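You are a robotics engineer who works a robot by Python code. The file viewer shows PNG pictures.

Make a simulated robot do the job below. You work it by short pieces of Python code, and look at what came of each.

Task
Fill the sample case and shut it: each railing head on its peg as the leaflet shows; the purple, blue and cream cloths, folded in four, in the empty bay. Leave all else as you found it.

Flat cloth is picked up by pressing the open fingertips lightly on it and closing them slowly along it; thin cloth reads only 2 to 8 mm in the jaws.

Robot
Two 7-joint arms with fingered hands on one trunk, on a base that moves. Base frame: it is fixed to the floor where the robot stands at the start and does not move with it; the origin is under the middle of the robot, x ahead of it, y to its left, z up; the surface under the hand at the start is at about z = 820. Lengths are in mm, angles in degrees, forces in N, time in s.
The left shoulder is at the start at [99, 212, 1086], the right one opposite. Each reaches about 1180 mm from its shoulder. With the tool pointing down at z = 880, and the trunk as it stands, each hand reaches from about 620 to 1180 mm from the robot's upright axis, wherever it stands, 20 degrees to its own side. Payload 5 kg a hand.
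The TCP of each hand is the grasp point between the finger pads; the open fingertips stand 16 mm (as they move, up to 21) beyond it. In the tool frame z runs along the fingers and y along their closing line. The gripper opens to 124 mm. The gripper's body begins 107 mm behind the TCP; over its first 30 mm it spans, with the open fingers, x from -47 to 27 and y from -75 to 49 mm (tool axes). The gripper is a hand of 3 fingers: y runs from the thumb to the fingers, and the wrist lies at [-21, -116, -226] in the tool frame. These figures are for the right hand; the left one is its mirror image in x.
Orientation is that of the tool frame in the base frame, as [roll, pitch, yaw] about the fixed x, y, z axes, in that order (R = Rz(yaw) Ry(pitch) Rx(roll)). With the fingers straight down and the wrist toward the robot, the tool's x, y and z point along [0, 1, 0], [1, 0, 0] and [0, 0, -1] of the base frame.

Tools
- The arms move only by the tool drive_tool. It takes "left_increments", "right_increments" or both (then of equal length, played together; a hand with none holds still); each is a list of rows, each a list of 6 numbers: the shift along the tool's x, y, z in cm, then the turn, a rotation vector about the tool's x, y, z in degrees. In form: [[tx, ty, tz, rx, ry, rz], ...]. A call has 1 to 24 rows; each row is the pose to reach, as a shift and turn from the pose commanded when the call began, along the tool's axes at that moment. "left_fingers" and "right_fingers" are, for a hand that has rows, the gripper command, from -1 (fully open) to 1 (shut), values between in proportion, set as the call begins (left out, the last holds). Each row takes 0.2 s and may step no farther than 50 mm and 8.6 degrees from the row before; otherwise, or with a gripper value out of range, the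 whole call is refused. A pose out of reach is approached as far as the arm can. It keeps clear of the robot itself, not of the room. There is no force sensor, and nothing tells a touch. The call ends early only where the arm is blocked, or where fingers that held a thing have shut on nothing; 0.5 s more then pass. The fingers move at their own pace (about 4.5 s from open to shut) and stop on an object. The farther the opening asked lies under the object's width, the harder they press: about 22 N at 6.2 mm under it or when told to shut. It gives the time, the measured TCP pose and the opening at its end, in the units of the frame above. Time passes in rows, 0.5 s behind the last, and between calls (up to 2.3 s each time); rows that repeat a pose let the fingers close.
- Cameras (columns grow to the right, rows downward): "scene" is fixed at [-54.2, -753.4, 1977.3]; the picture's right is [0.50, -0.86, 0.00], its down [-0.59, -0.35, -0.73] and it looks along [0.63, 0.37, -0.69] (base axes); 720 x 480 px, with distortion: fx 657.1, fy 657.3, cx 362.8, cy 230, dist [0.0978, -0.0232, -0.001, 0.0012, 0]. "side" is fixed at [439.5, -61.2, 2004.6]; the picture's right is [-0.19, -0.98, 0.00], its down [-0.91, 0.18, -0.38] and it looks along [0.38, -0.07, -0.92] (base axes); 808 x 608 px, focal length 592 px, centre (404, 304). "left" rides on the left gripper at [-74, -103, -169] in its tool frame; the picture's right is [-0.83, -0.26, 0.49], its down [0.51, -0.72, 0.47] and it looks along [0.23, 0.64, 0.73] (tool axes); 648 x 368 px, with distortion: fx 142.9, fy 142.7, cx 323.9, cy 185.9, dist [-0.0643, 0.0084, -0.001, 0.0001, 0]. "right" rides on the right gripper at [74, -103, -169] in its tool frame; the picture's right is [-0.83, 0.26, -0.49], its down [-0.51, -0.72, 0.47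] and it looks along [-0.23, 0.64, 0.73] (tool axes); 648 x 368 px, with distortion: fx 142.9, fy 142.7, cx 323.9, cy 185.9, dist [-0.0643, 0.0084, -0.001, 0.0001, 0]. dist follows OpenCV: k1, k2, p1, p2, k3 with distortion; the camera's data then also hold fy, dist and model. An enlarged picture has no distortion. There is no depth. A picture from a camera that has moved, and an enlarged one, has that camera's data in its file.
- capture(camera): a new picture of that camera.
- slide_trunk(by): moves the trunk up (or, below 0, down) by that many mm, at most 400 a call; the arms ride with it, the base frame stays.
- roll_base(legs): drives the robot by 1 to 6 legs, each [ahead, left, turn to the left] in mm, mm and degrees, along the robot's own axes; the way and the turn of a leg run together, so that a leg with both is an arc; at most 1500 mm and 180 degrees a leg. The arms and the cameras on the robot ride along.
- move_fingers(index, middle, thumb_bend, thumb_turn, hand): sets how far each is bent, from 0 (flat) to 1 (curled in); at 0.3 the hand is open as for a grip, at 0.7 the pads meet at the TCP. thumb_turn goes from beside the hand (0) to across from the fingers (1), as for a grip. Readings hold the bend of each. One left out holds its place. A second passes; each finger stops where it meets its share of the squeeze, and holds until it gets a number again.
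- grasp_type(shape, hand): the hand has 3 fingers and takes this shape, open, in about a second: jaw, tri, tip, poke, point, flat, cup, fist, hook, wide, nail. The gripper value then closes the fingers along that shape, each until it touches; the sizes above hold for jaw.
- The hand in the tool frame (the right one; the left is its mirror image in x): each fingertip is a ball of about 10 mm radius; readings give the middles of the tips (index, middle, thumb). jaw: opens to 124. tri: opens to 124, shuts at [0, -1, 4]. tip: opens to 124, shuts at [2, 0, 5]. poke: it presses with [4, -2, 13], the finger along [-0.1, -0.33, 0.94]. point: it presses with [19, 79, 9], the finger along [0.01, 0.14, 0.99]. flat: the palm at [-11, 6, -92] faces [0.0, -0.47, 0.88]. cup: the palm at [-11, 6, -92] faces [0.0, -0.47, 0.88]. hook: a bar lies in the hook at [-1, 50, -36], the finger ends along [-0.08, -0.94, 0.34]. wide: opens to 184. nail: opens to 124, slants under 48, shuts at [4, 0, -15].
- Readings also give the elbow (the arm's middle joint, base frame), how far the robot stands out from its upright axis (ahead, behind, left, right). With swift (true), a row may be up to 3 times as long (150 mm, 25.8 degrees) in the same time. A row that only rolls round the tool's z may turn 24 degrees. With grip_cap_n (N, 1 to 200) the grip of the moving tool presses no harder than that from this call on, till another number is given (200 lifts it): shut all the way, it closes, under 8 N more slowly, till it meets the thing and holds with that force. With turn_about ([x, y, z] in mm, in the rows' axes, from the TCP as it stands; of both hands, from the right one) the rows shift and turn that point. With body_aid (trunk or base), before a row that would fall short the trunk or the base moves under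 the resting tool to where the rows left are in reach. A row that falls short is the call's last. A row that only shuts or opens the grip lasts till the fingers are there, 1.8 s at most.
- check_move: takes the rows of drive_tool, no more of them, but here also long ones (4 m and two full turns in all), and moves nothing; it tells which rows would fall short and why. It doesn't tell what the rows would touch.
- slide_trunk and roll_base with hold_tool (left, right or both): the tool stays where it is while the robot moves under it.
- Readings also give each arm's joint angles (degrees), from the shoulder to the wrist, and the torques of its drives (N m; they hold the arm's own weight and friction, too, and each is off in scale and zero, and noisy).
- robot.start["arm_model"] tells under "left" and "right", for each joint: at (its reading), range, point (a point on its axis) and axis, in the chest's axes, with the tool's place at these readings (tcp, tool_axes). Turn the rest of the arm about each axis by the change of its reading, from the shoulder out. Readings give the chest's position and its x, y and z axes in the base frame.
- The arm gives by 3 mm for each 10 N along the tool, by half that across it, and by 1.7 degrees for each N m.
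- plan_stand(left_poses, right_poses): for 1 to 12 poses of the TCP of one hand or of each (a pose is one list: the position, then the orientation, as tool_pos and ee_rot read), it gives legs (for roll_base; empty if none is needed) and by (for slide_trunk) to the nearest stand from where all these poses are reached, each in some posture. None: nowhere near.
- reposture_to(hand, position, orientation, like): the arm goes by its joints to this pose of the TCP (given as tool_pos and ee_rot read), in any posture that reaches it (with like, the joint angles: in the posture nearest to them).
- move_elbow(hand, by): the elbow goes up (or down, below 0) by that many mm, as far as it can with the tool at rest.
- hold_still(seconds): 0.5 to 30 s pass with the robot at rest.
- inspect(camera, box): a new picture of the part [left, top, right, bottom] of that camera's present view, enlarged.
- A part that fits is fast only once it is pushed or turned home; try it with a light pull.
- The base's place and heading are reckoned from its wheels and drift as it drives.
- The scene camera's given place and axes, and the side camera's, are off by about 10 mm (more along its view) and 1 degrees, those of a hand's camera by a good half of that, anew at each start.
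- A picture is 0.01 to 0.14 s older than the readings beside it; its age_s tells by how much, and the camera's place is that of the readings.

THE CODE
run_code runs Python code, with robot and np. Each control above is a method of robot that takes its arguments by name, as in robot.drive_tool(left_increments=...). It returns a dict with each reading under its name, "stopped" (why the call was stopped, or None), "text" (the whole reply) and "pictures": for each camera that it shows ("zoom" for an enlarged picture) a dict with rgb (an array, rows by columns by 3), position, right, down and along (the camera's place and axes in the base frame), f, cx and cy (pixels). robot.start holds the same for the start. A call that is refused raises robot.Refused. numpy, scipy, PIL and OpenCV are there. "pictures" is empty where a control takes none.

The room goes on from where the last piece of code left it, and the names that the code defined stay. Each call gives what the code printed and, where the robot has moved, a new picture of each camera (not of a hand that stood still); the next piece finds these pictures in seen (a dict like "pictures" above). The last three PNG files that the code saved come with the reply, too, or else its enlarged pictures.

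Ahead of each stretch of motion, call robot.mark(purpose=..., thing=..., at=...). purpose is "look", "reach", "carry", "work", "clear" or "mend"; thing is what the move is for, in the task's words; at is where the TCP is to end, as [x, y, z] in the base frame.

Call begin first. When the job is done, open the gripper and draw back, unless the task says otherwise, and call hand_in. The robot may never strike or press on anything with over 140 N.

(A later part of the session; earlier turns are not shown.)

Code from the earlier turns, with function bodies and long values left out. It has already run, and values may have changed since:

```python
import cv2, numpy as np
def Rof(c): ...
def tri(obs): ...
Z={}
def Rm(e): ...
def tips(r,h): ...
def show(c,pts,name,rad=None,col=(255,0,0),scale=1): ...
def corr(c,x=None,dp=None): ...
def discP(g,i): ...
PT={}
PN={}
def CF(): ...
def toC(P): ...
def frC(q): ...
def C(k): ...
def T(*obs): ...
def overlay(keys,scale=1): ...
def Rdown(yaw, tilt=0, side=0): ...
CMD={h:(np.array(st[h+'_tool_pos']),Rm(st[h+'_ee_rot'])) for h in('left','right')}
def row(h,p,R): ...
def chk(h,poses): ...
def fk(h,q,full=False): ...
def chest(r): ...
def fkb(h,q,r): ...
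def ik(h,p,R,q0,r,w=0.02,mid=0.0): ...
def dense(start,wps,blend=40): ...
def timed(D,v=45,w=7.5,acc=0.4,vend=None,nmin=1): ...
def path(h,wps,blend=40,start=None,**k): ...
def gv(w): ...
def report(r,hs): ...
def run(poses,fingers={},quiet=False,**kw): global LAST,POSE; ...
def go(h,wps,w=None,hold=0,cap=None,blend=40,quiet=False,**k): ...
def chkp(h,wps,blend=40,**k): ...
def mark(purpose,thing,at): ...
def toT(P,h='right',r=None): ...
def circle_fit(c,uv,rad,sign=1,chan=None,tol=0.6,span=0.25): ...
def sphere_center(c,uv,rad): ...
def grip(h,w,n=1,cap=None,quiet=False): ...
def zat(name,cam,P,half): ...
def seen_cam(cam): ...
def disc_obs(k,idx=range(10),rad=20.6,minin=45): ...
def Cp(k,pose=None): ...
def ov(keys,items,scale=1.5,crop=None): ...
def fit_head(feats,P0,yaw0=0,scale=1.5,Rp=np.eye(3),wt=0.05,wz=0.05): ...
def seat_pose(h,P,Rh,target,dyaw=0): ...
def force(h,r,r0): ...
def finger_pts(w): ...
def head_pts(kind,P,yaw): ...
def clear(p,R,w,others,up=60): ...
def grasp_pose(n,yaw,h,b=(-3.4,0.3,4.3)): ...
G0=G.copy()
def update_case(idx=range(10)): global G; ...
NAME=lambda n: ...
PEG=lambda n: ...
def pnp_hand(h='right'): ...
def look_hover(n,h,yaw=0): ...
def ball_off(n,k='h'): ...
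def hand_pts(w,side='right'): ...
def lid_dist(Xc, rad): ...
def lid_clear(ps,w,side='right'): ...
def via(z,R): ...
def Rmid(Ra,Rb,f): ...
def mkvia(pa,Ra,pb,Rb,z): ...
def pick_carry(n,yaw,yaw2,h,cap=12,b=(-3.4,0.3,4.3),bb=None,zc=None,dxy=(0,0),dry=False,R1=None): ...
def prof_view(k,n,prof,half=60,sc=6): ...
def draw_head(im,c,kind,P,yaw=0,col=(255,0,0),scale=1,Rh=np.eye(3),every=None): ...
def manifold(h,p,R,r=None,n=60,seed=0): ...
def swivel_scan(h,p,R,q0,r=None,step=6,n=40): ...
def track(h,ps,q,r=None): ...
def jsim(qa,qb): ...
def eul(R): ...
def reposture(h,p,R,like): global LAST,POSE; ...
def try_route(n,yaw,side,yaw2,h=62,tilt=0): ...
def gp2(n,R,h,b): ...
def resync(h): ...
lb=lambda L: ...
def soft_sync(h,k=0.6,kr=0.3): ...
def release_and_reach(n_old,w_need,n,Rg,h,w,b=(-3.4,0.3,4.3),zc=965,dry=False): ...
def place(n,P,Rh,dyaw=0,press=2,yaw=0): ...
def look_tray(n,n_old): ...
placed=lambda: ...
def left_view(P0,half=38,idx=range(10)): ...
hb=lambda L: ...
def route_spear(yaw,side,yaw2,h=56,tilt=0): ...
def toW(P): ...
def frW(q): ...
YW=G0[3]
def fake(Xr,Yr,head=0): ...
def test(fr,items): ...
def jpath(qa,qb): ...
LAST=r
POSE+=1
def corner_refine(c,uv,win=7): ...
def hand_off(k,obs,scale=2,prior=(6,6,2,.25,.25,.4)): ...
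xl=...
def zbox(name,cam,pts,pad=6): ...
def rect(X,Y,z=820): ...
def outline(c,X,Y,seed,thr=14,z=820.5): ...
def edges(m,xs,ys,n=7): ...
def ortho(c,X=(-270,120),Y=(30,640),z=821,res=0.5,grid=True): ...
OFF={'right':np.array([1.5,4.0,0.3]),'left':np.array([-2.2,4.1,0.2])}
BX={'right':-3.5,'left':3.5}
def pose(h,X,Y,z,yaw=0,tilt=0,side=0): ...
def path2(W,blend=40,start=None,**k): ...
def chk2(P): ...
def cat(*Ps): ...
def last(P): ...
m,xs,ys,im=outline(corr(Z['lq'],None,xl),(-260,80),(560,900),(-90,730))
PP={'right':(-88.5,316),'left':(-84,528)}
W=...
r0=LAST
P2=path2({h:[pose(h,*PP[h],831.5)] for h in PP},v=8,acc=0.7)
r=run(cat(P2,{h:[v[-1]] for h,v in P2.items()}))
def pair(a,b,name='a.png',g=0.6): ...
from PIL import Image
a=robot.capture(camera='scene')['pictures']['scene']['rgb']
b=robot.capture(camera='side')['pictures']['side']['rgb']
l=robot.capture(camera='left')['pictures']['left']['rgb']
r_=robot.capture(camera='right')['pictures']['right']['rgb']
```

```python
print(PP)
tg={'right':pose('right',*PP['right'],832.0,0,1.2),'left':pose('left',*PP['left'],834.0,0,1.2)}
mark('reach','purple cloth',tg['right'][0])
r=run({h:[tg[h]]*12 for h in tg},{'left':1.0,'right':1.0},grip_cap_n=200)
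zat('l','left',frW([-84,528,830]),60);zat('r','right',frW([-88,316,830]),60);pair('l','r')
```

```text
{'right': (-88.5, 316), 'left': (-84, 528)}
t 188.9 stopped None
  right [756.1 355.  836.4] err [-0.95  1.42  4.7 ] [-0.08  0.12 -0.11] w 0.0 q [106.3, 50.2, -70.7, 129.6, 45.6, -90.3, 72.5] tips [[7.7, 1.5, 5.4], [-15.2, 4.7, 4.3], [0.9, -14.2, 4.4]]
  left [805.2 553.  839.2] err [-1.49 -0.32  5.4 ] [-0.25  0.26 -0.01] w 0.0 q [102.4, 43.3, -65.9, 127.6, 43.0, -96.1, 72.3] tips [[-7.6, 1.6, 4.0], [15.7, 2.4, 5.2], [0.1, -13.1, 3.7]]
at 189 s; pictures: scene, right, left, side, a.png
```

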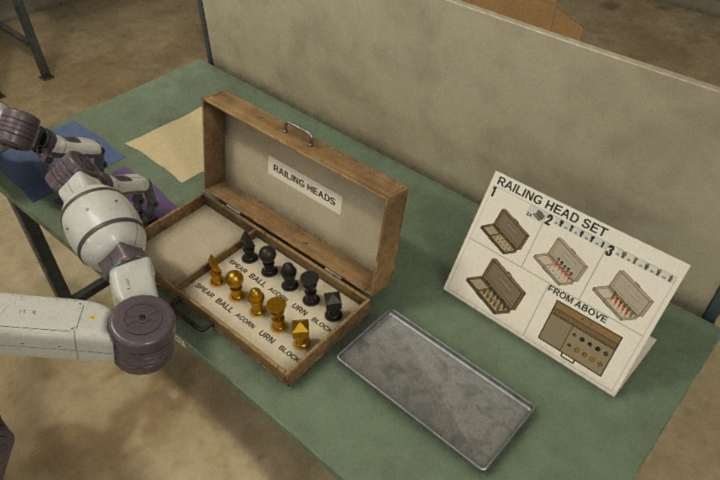

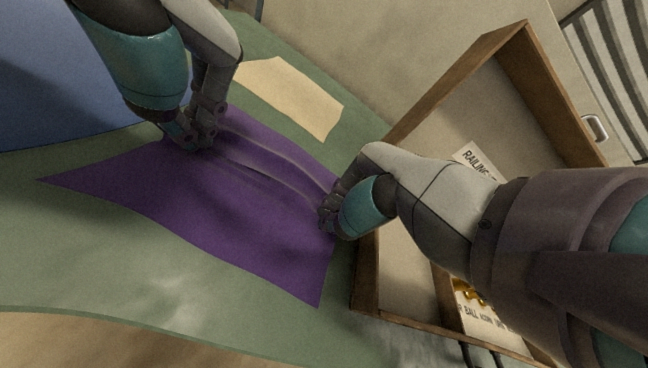

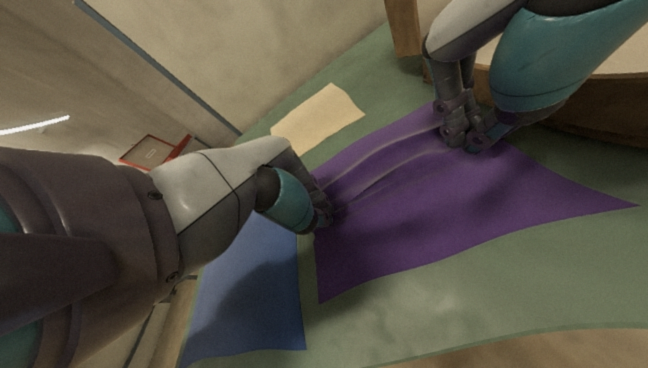

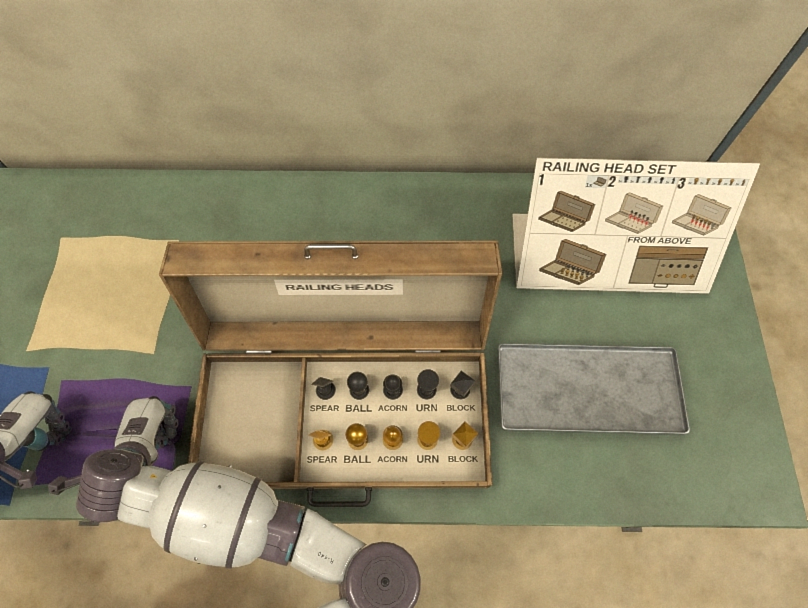

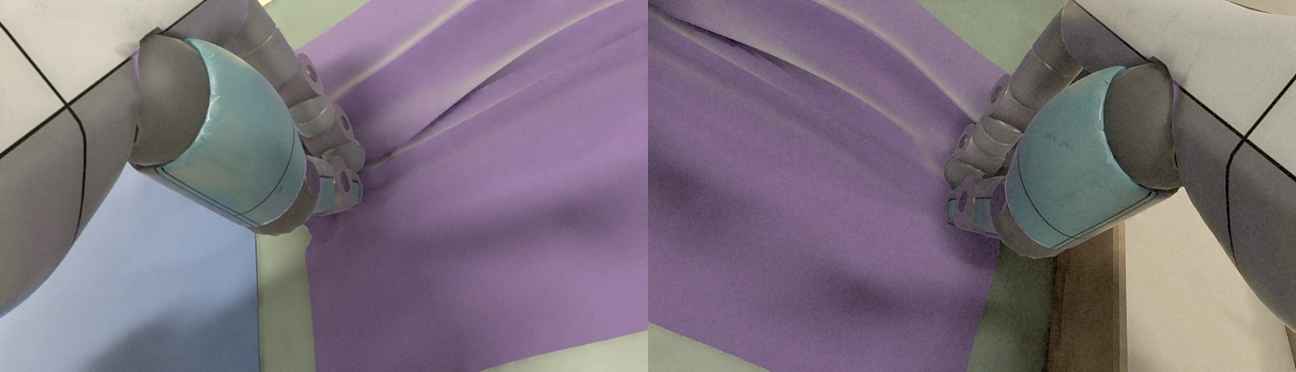

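```python
zat('l','left',frW([-88,316,830]),32);zat('r','right',frW([-84,528,830]),32);pair('l','r')
zbox('s','side',rect((-240,70),(270,580)));im,_,_,_=ortho(C('s'),(-250,80),(260,600));Image.fromarray(im).save('b.png')
print(LAST['left_bend'],LAST['right_bend'])
```

```text
[0.71, 0.71, 0.7, 1.0] [0.7, 0.71, 0.69, 1.0]
at 189 s; pictures: a.png, b.png
```

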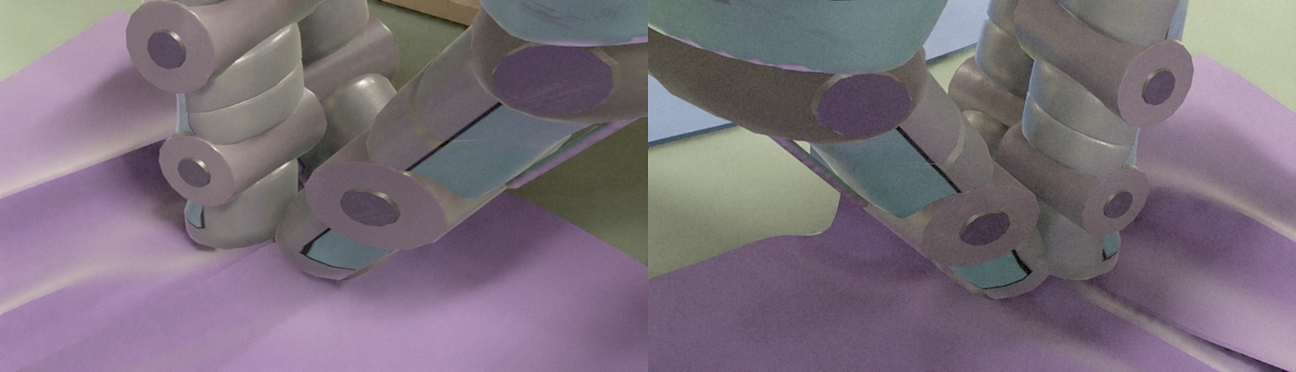

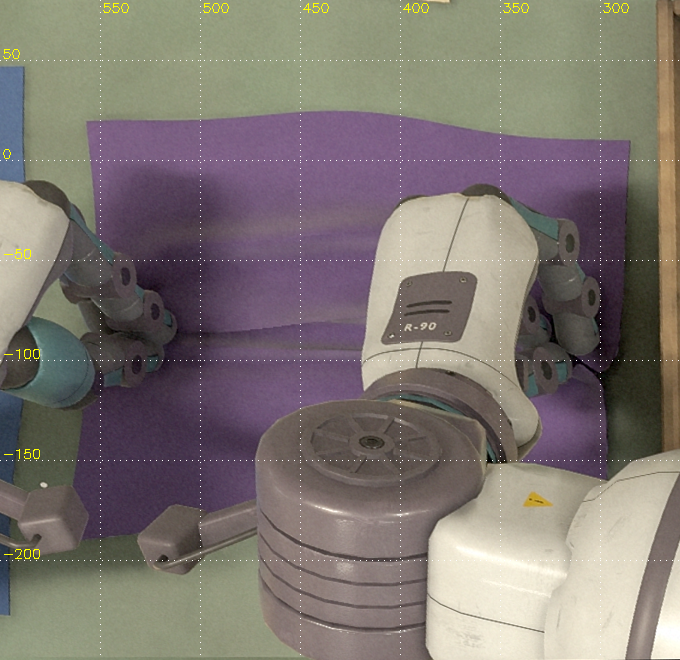

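```python
tg={h:pose(h,*PP[h],915,0,1.2) for h in PP}
mark('work','purple cloth',tg['right'][0])
P=path2({h:[tg[h]] for h in PP},v=18)
print(len(P['left']))
r=run(P)
zat('l','left',frW([-88,380,880]),90);zat('r','right',frW([-84,470,880]),90);pair('l','r')
```

```text
7
t 191.1 stopped None
  right [756.8 354.4 914.7] err [-0.25  0.82  0.  ] [-0.12 -0.08 -0.01] w 0.0 q [113.0, 49.4, -66.9, 129.4, 54.0, -95.1, 71.2] tips [[7.6, 0.4, 4.2], [-15.7, 1.3, 3.5], [-3.3, -9.4, 3.1]]
  left [806.2 553.5 915.7] err [-0.49  0.18  0.9 ] [-0.18  0.14 -0.01] w 0.0 q [108.4, 42.0, -61.6, 127.3, 50.4, -101.4, 71.1] tips [[-8.2, -1.1, 4.8], [16.1, 2.4, 5.5], [1.2, -11.3, 3.9]]
at 191 s; pictures: scene, right, left, side, a.png
```

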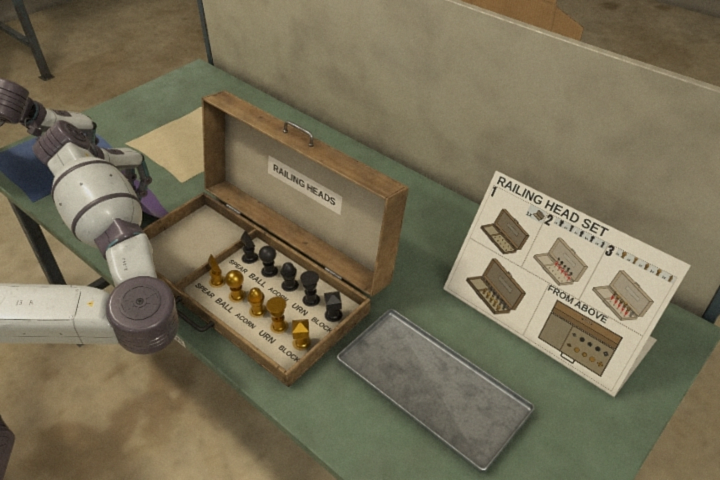

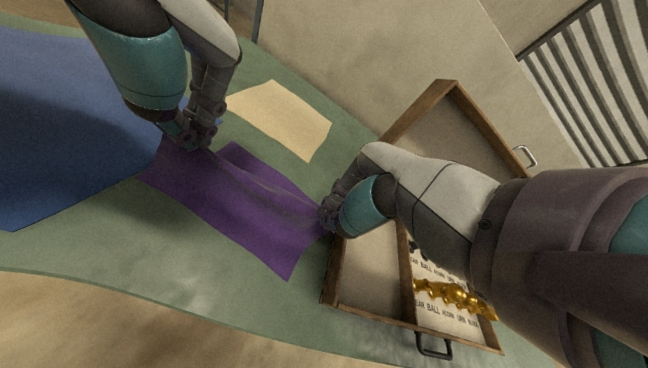

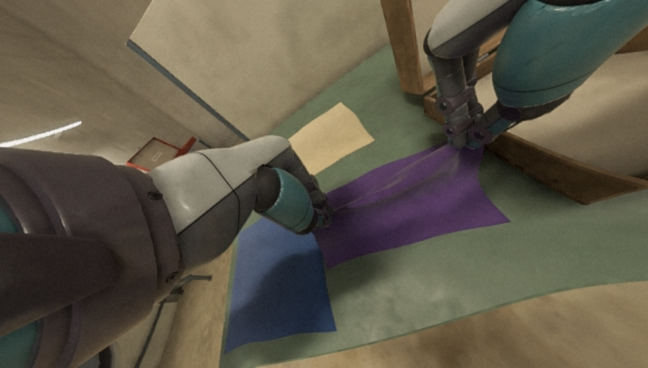

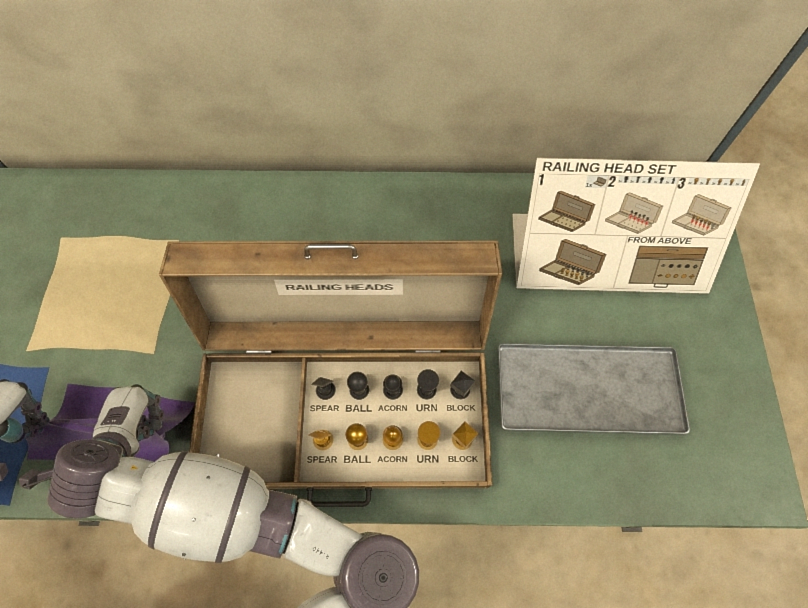

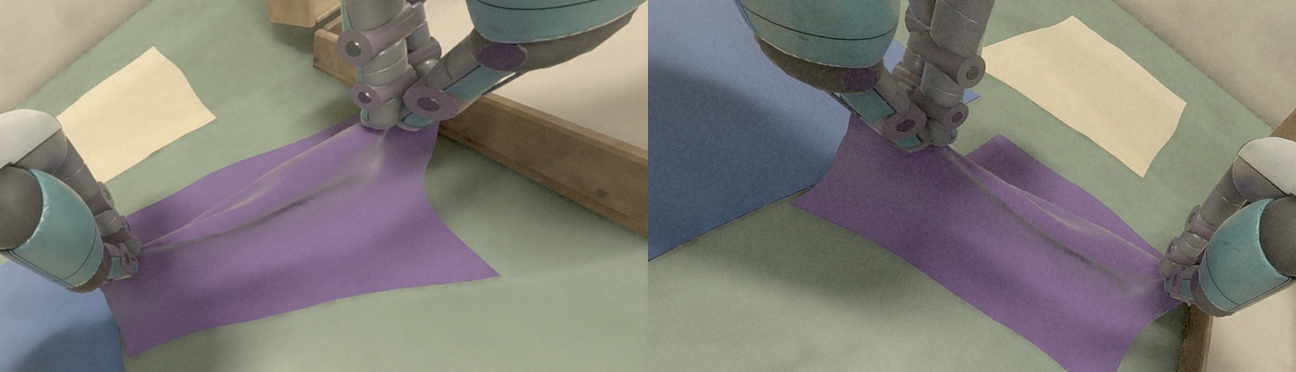

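```python
tg={h:pose(h,PP[h][0],PP[h][1]+(2 if h=='left' else -2),985,0,1.2) for h in PP}
mark('work','purple cloth',tg['right'][0])
P=path2({h:[tg[h]] for h in PP},v=20)
r=run(P)
zat('l','left',frW([-88,380,900]),70);zat('r','right',frW([-84,470,900]),70);pair('l','r')
zbox('s','side',rect((-200,20),(270,580),820)+rect((-100,-70),(270,580),980));zbox('sc','scene',rect((-200,20),(270,580),820)+rect((-100,-70),(270,580),980))
Image.fromarray(Z['s']['rgb']).save('b.png');Image.fromarray(Z['sc']['rgb']).save('c.png')
```

```text
t 192.8 stopped None
  right [756.4 351.6 985. ] err [-0.25 -0.02  0.3 ] [-0.1   0.02 -0.01] w 0.0 q [118.7, 48.2, -63.3, 127.4, 61.0, -99.1, 69.4] tips [[8.6, 4.0, 5.3], [-16.0, 2.8, 4.0], [-1.3, -7.4, 1.7]]
  left [807.1 555.3 985.1] err [0.   0.02 0.3 ] [-0.16  0.24 -0.01] w 0.0 q [117.3, 41.9, -62.0, 125.4, 58.5, -103.0, 71.5] tips [[-8.2, -1.1, 4.8], [16.1, 2.4, 5.5], [1.2, -11.3, 3.9]]
at 193 s; pictures: scene, right, left, side, a.png, b.png, c.png
```

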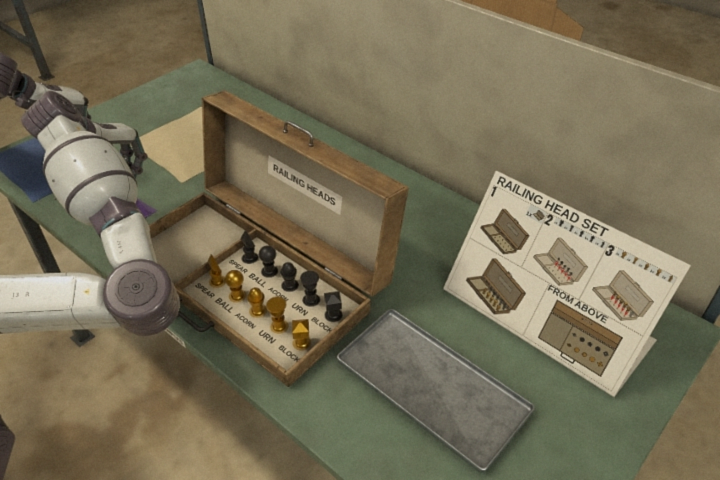

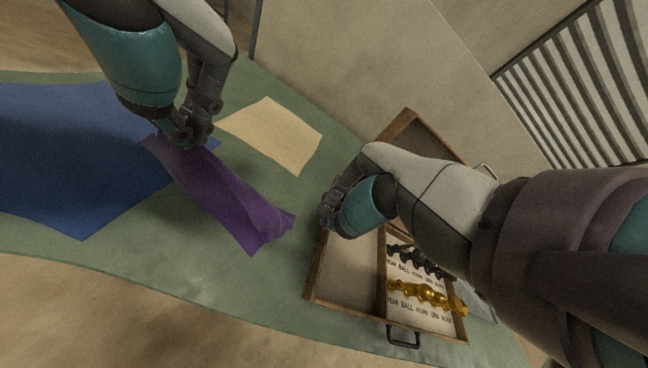

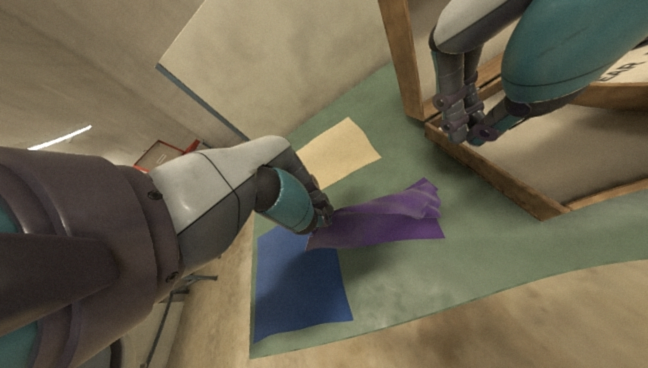

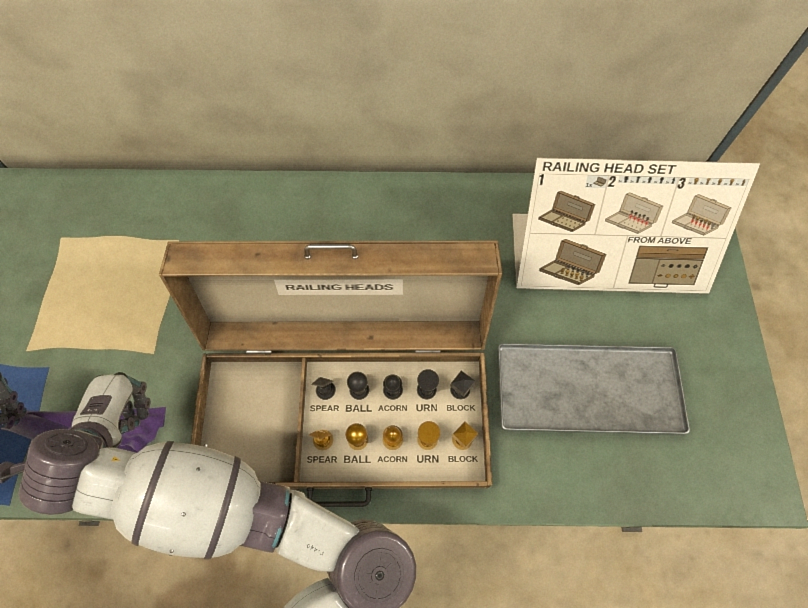

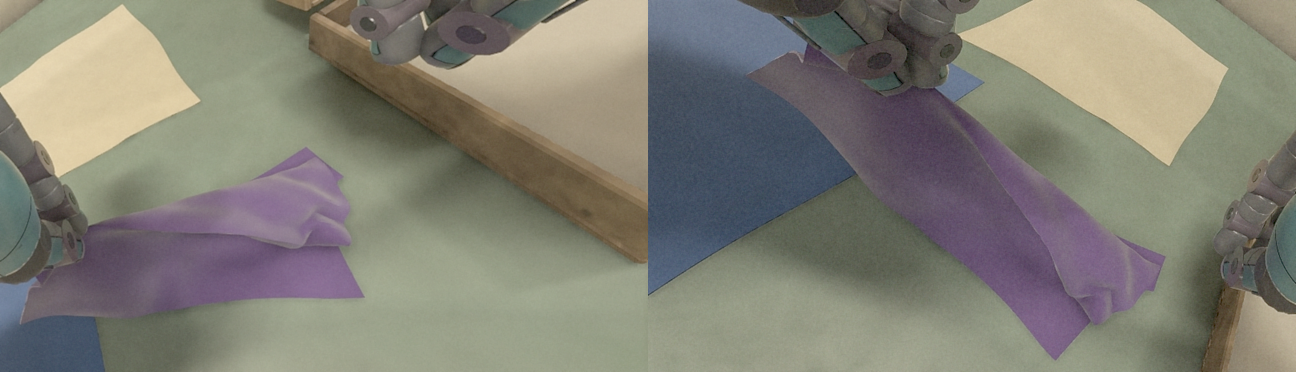

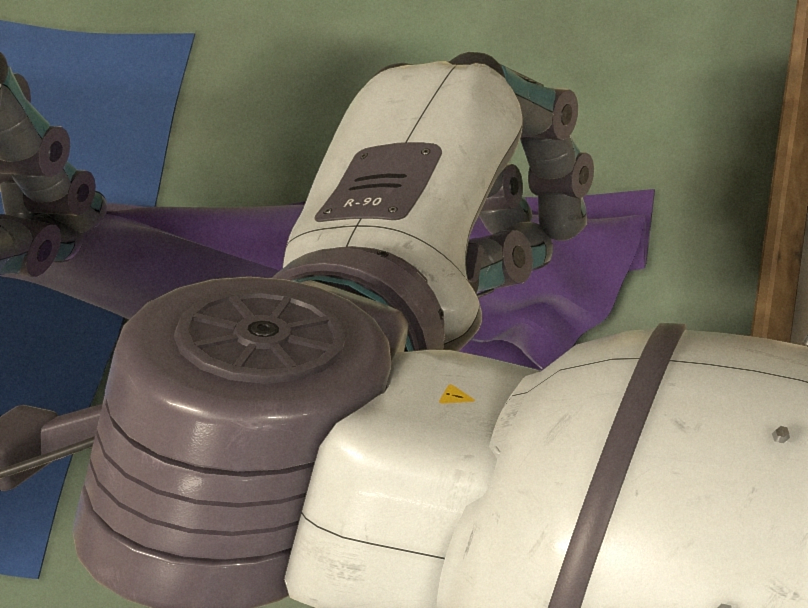

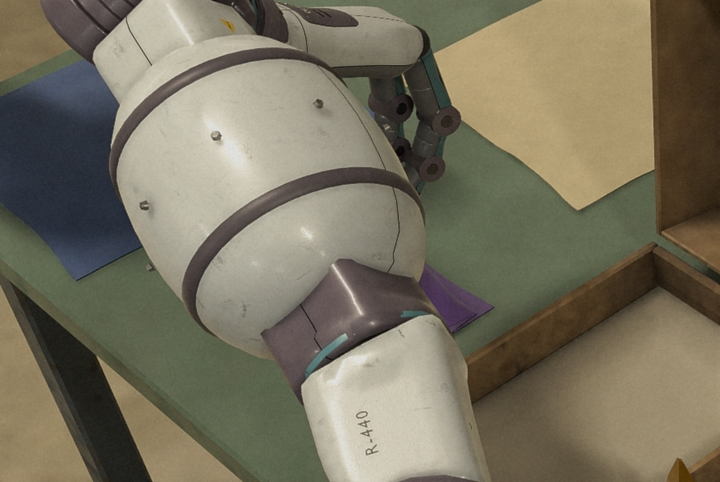

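```python
zat('r','right',frW([-84,530,970]),31);zat('l','left',frW([-84,530,970]),31);pair('l','r')
zat('l2','left',frW([-90,370,830]),40);zat('r2','right',frW([-90,370,830]),40);pair('l2','r2','b.png')
zat('s','side',frW([-84,530,970]),52);Image.fromarray((255*(Z['s']['rgb']/255.)**0.6).astype(np.uint8)).save('c.png')
print(LAST['text'])
```

```text
t: 192.8
left_tool_pos: [807.1, 555.3, 985.1]
left_ee_rot: [179.0, 0.2, 78.3]
left_grip_width: 0.0
left_shape: jaw
left_bend: [0.71, 0.71, 0.7, 1.0]
left_fingertips: [[-8.2, -1.1, 4.8], [16.1, 2.4, 5.5], [1.2, -11.3, 3.9]]
left_joint angles: [117.3, 41.9, -62.0, 125.4, 58.5, -103.0, 71.5]
left_joint torques: [26.63, 0.08, 15.7, -2.59, -1.19, 0.57, -0.09]
left_elbow: [695.9, 1011.0, 1040.9]
right_tool_pos: [756.4, 351.6, 985.0]
right_ee_rot: [178.8, 0.1, 78.3]
right_grip_width: 0.0
right_shape: jaw
right_bend: [0.71, 0.71, 0.71, 1.0]
right_fingertips: [[8.6, 4.0, 5.3], [-16.0, 2.8, 4.0], [-1.3, -7.4, 1.7]]
right_joint angles: [118.7, 48.2, -63.3, 127.4, 61.0, -99.1, 69.4]
right_joint torques: [35.45, -0.41, 13.42, -0.83, -1.5, 0.39, 0.09]
right_elbow: [444.0, -13.0, 1054.0]
left joints allow a turn about the tool's z of: [240.0, -110.0]
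right joints allow a turn about the tool's z of: [110.0, -230.0]
trunk travel left (down, up): [-272.0, 292.0]
robot x, y, heading: [125.9, 614.5, -12.0]
stands out: [730.0, 300.0, 600.0, 640.0]
chest position: [207.8, 596.3, 1094.9]
chest axes: [[0.7879, -0.1681, -0.5924], [0.2088, 0.978, 0.0001], [0.5793, -0.1238, 0.8056]]
at 193 s; pictures: a.png, b.png, c.png
```

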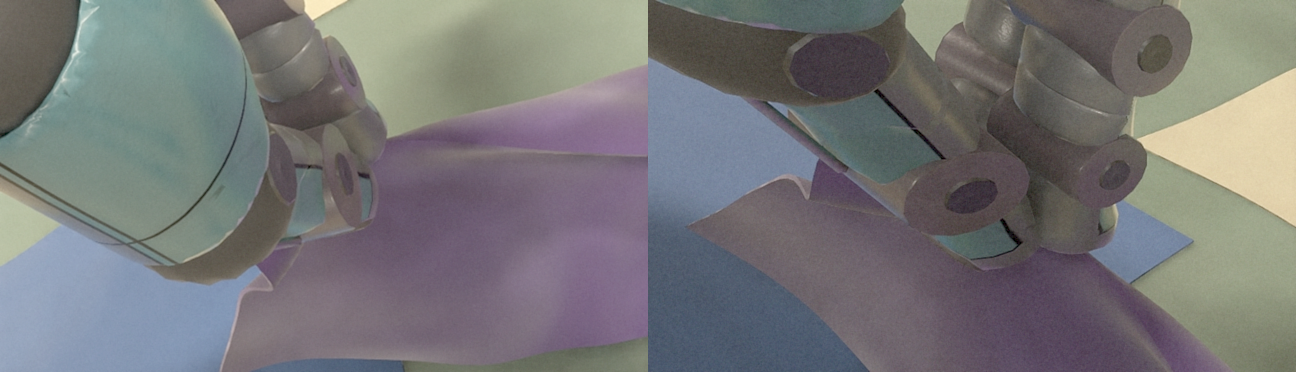

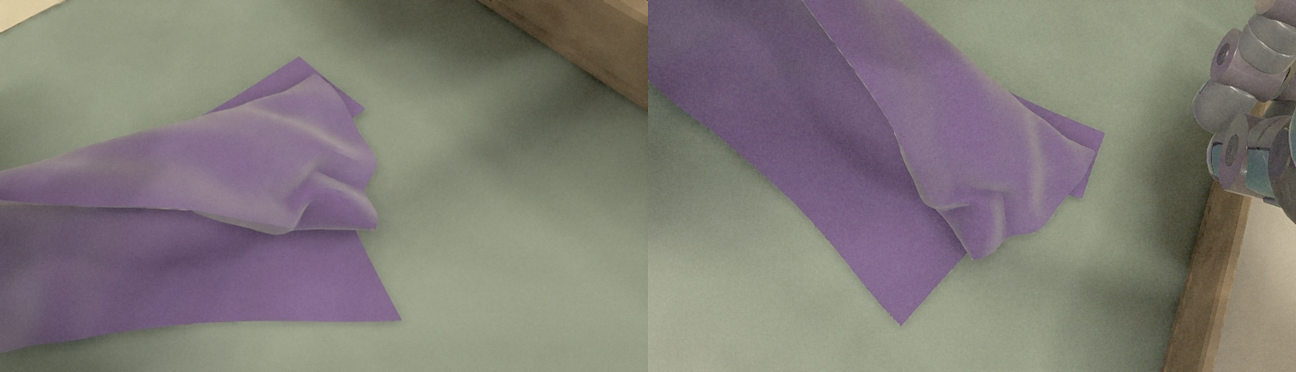

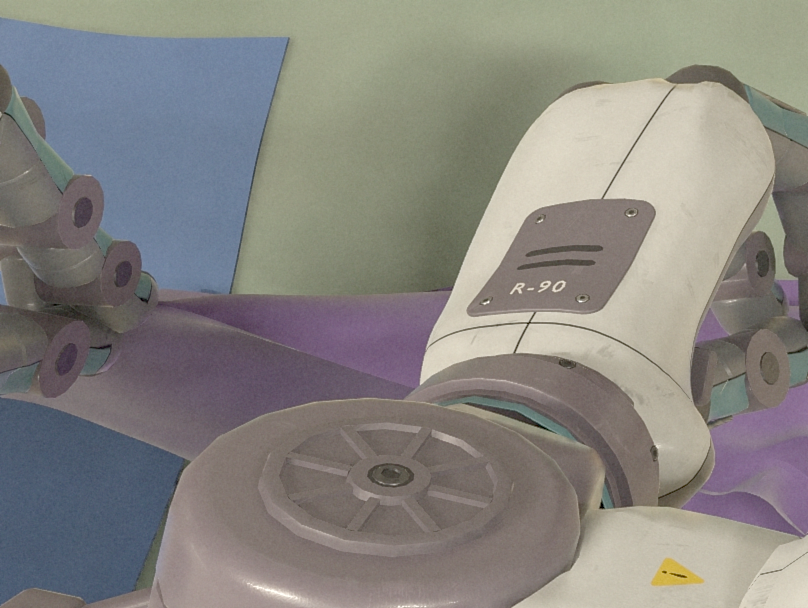

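```python
def setPN():
    for h in('left','right'): PN[h,POSE]=np.r_[OFF[h],0,0,0.25]
setPN()
zat('l2','left',frW([-90,380,830]),48);zat('r2','right',frW([-90,380,830]),48)
def big(k,name,g=0.6,s=2):
    im=cv2.resize(Z[k]['rgb'],None,fx=s,fy=s,interpolation=cv2.INTER_CUBIC);Image.fromarray((255*(im/255.)**g).astype(np.uint8)).save(name)
big('l2','a.png');big('r2','b.png')
ims=[ortho(Cp(k),(-200,20),(280,600),z=822,res=0.4)[0] for k in('l2','r2')]
Image.fromarray(np.hstack(ims)).save('c.png')
```

```text
at 193 s; pictures: a.png, b.png, c.png
```

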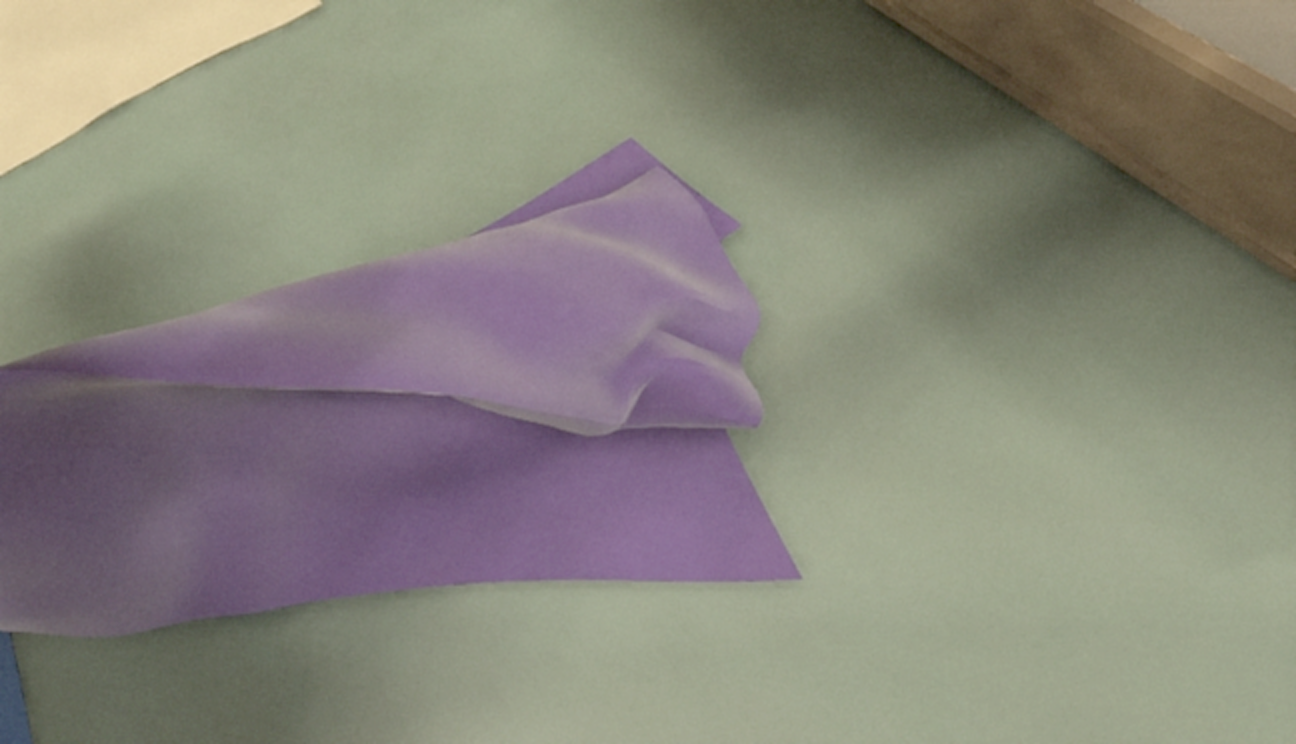

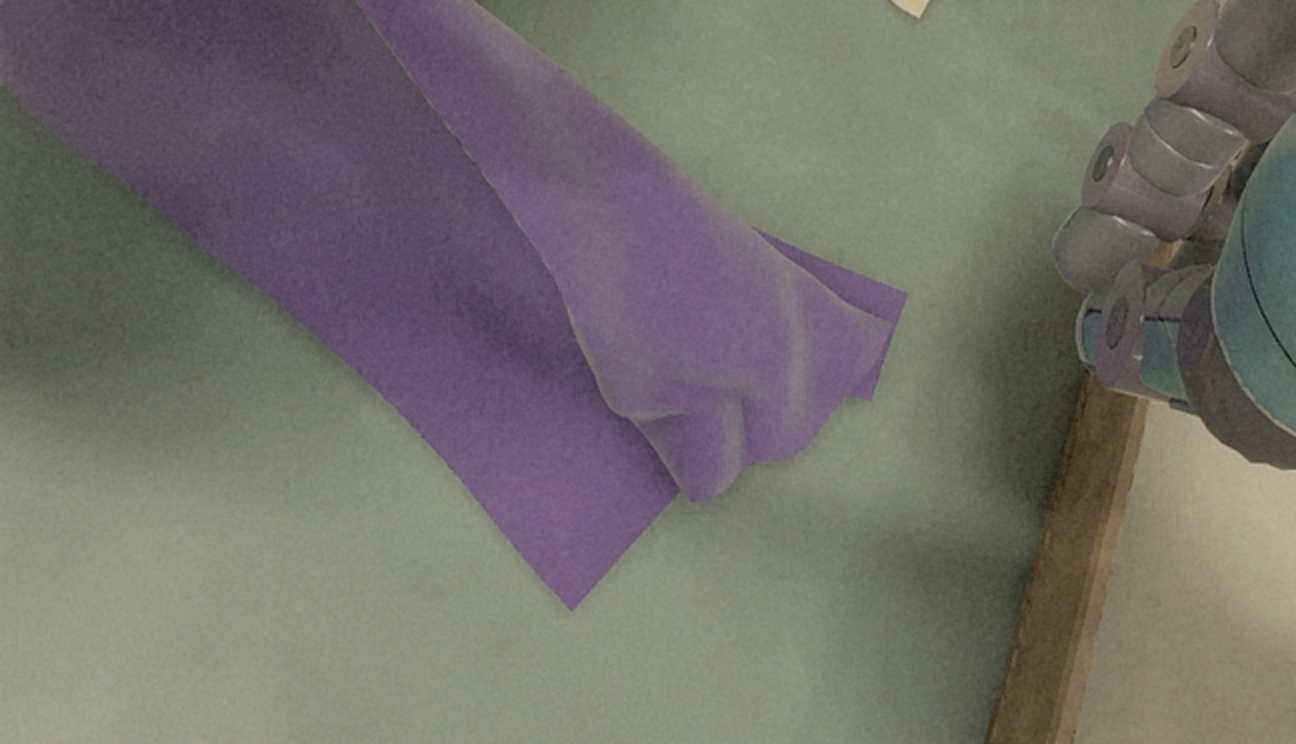

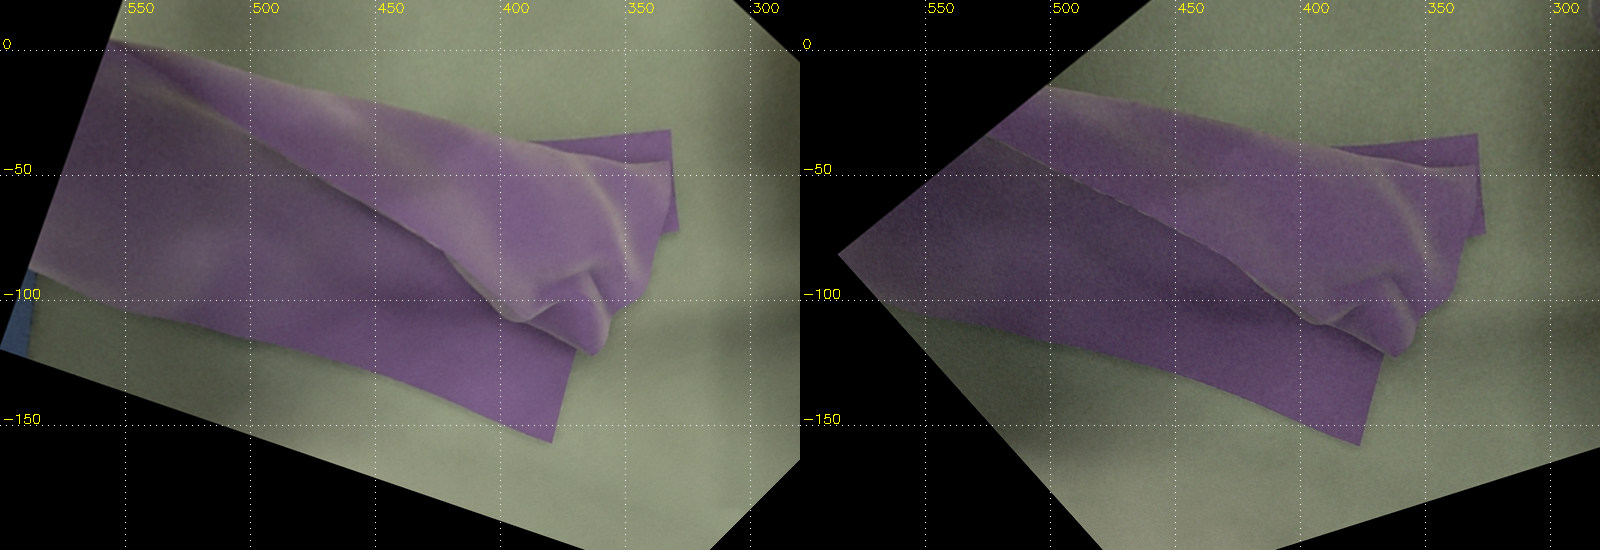

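```python
zat('l3','left',frW([-110,560,900]),75);zat('r3','right',frW([-110,560,900]),75)
big('l3','a.png');big('r3','b.png')
zbox('s','side',rect((-200,20),(400,640),820)+rect((-150,-70),(400,600),980));big('s','c.png',s=1)
```

```text
at 193 s; pictures: a.png, b.png, c.png
```

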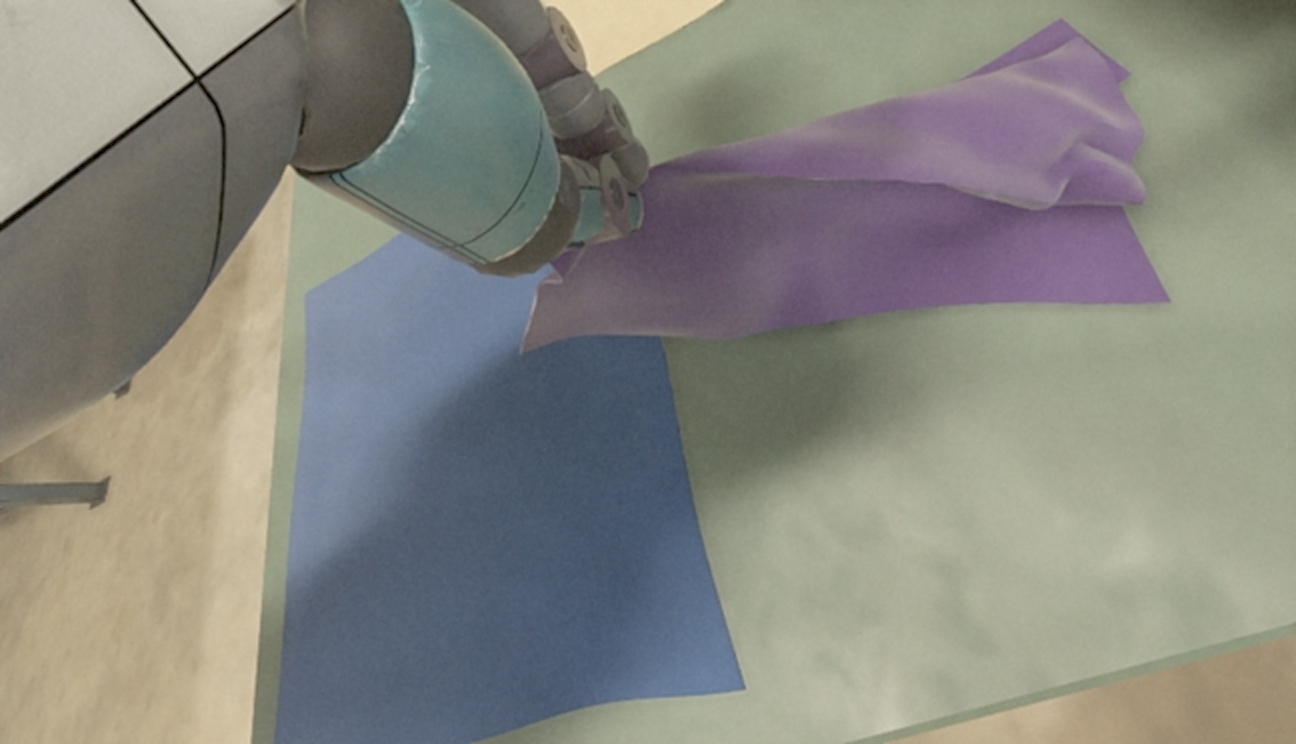

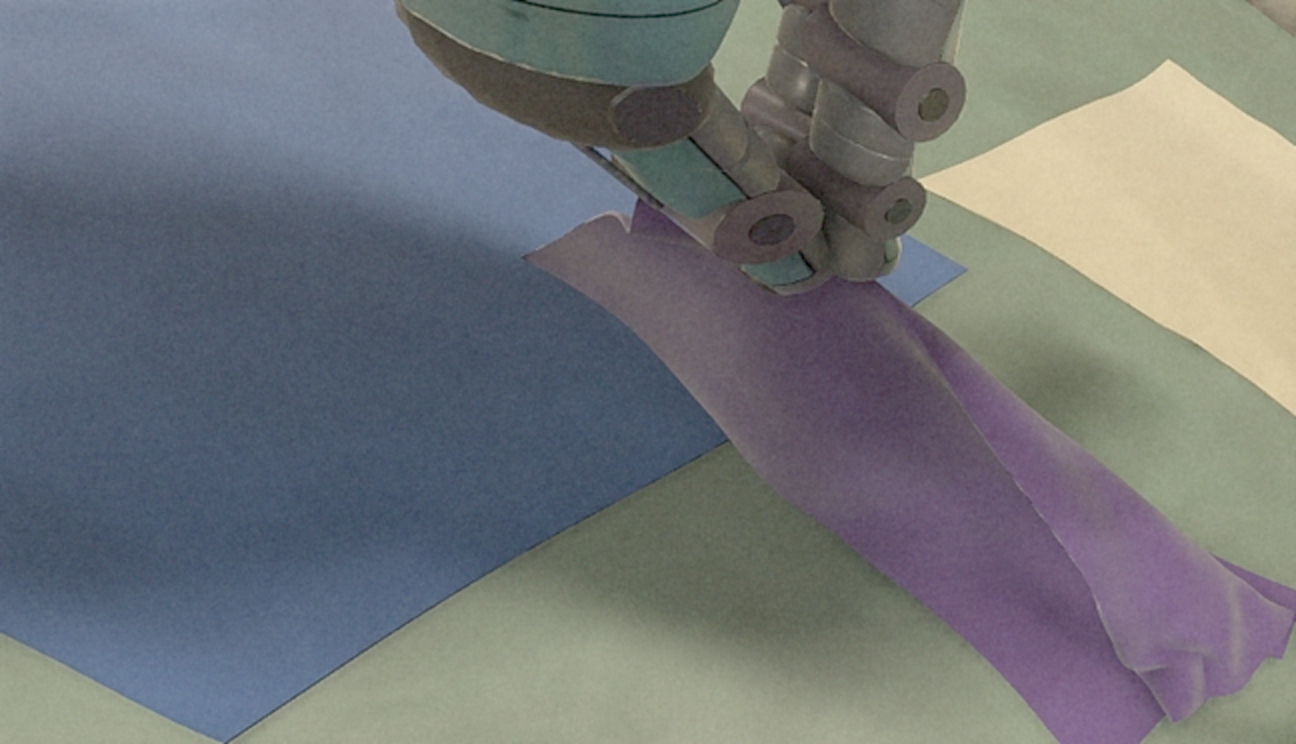

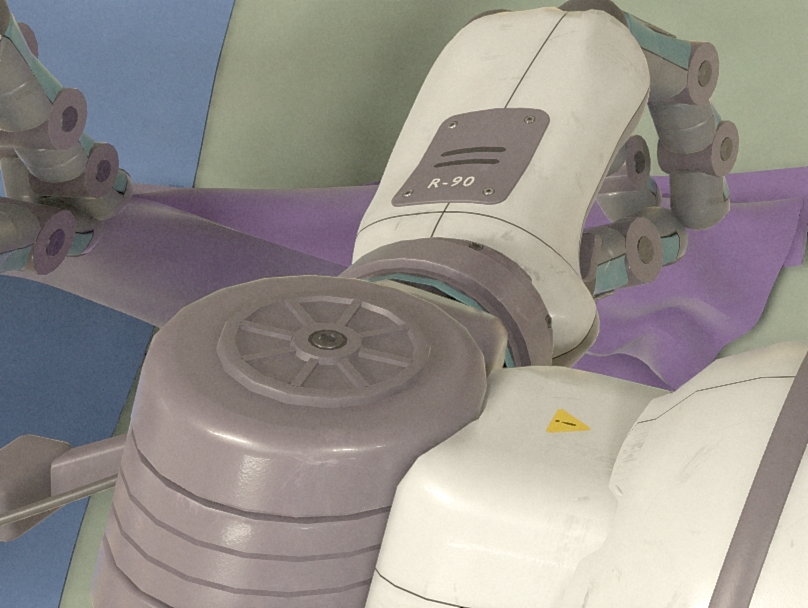

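```python
def TW(*obs,s=2):
    P,e=tri([(Cp(k),np.array(uv)/s) for k,uv in obs]);return toW(P).round(1),e
print('NL',TW(('l3',(521,353)),('r3',(525,257))))
print('kink',TW(('l3',(562,277)),('r3',(629,231))))
print('NR',TW(('l2',(801,578)),('r2',(572,610))))
print('FR',TW(('l2',(631,139)),('r2',(906,293))))
print('fold1',TW(('l2',(739,225)),('r2',(872,399))))
print('fold2',TW(('l2',(656,167)),('r2',(892,324))))
print('fold3',TW(('l2',(760,425)),('r2',(695,501))))
print('blue NR',TW(('l3',(744,688)),('r3',(226,744))))
```

```text
NL (array([-86.7, 636.4, 878.6]), [0.7, 0.7])
kink (array([-100.2,  561.7,  959.2]), [1.0, 1.0])
NR (array([-155.4,  375.5,  804.5]), [0.4, 0.4])
FR (array([-26.4, 327.5, 809.2]), [0.5, 0.5])
fold1 (array([-65.1, 321.8, 803.4]), [0.3, 0.3])
fold2 (array([-36.7, 326.3, 803.3]), [0.8, 0.8])
fold3 (array([-121. ,  361. ,  817.4]), [0.1, 0.1])
blue NR (array([-228. ,  609.6,  789.5]), [0.7, 0.7])
at 193 s; pictures: none, as the robot has not moved
```

```python
zat('s','side',frW([-50,340,822]),40);Image.fromarray(ortho(C('s'),(-130,0),(290,420),z=821,res=0.25)[0]).save('b.png')
NR=np.array([-157.5,378.]);yw=56;u=np.array([np.cos(np.radians(yw)),np.sin(np.radians(yw))])
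th=NR+np.array([11.5,7.5]);c0=th+23.5*u;print(c0)
wps=[pose('right',c0[0],c0[1],875,yw,1.2),pose('right',c0[0],c0[1],833.3,yw,1.2)]
P={'right':path('right',wps,30,v=35,vend=0.12)}
if chk2(P):
    mark('mend','purple cloth',wps[-1][0])
    r=run(P,{'right':gv(25)})
    setPN();zat('l','left',frW([*c0,825]),36);zat('r','right',frW([*c0,825]),50);pair('l','r')
```

```text
[-132.86  404.98]
13 rows: every row is in reach
t 196.0 stopped None
  right [728.5 448.9 836.3] err [0.01 0.12 3.3 ] [-0.28  0.   -0.11] w 26.9 q [104.1, 49.0, -67.6, 126.3, 69.7, -66.4, 18.4] tips [[9.1, 21.7, 5.4], [-16.5, 22.1, 4.3], [-0.6, -23.8, 2.8]]
at 197 s; pictures: scene, right, side, b.png, a.png
```

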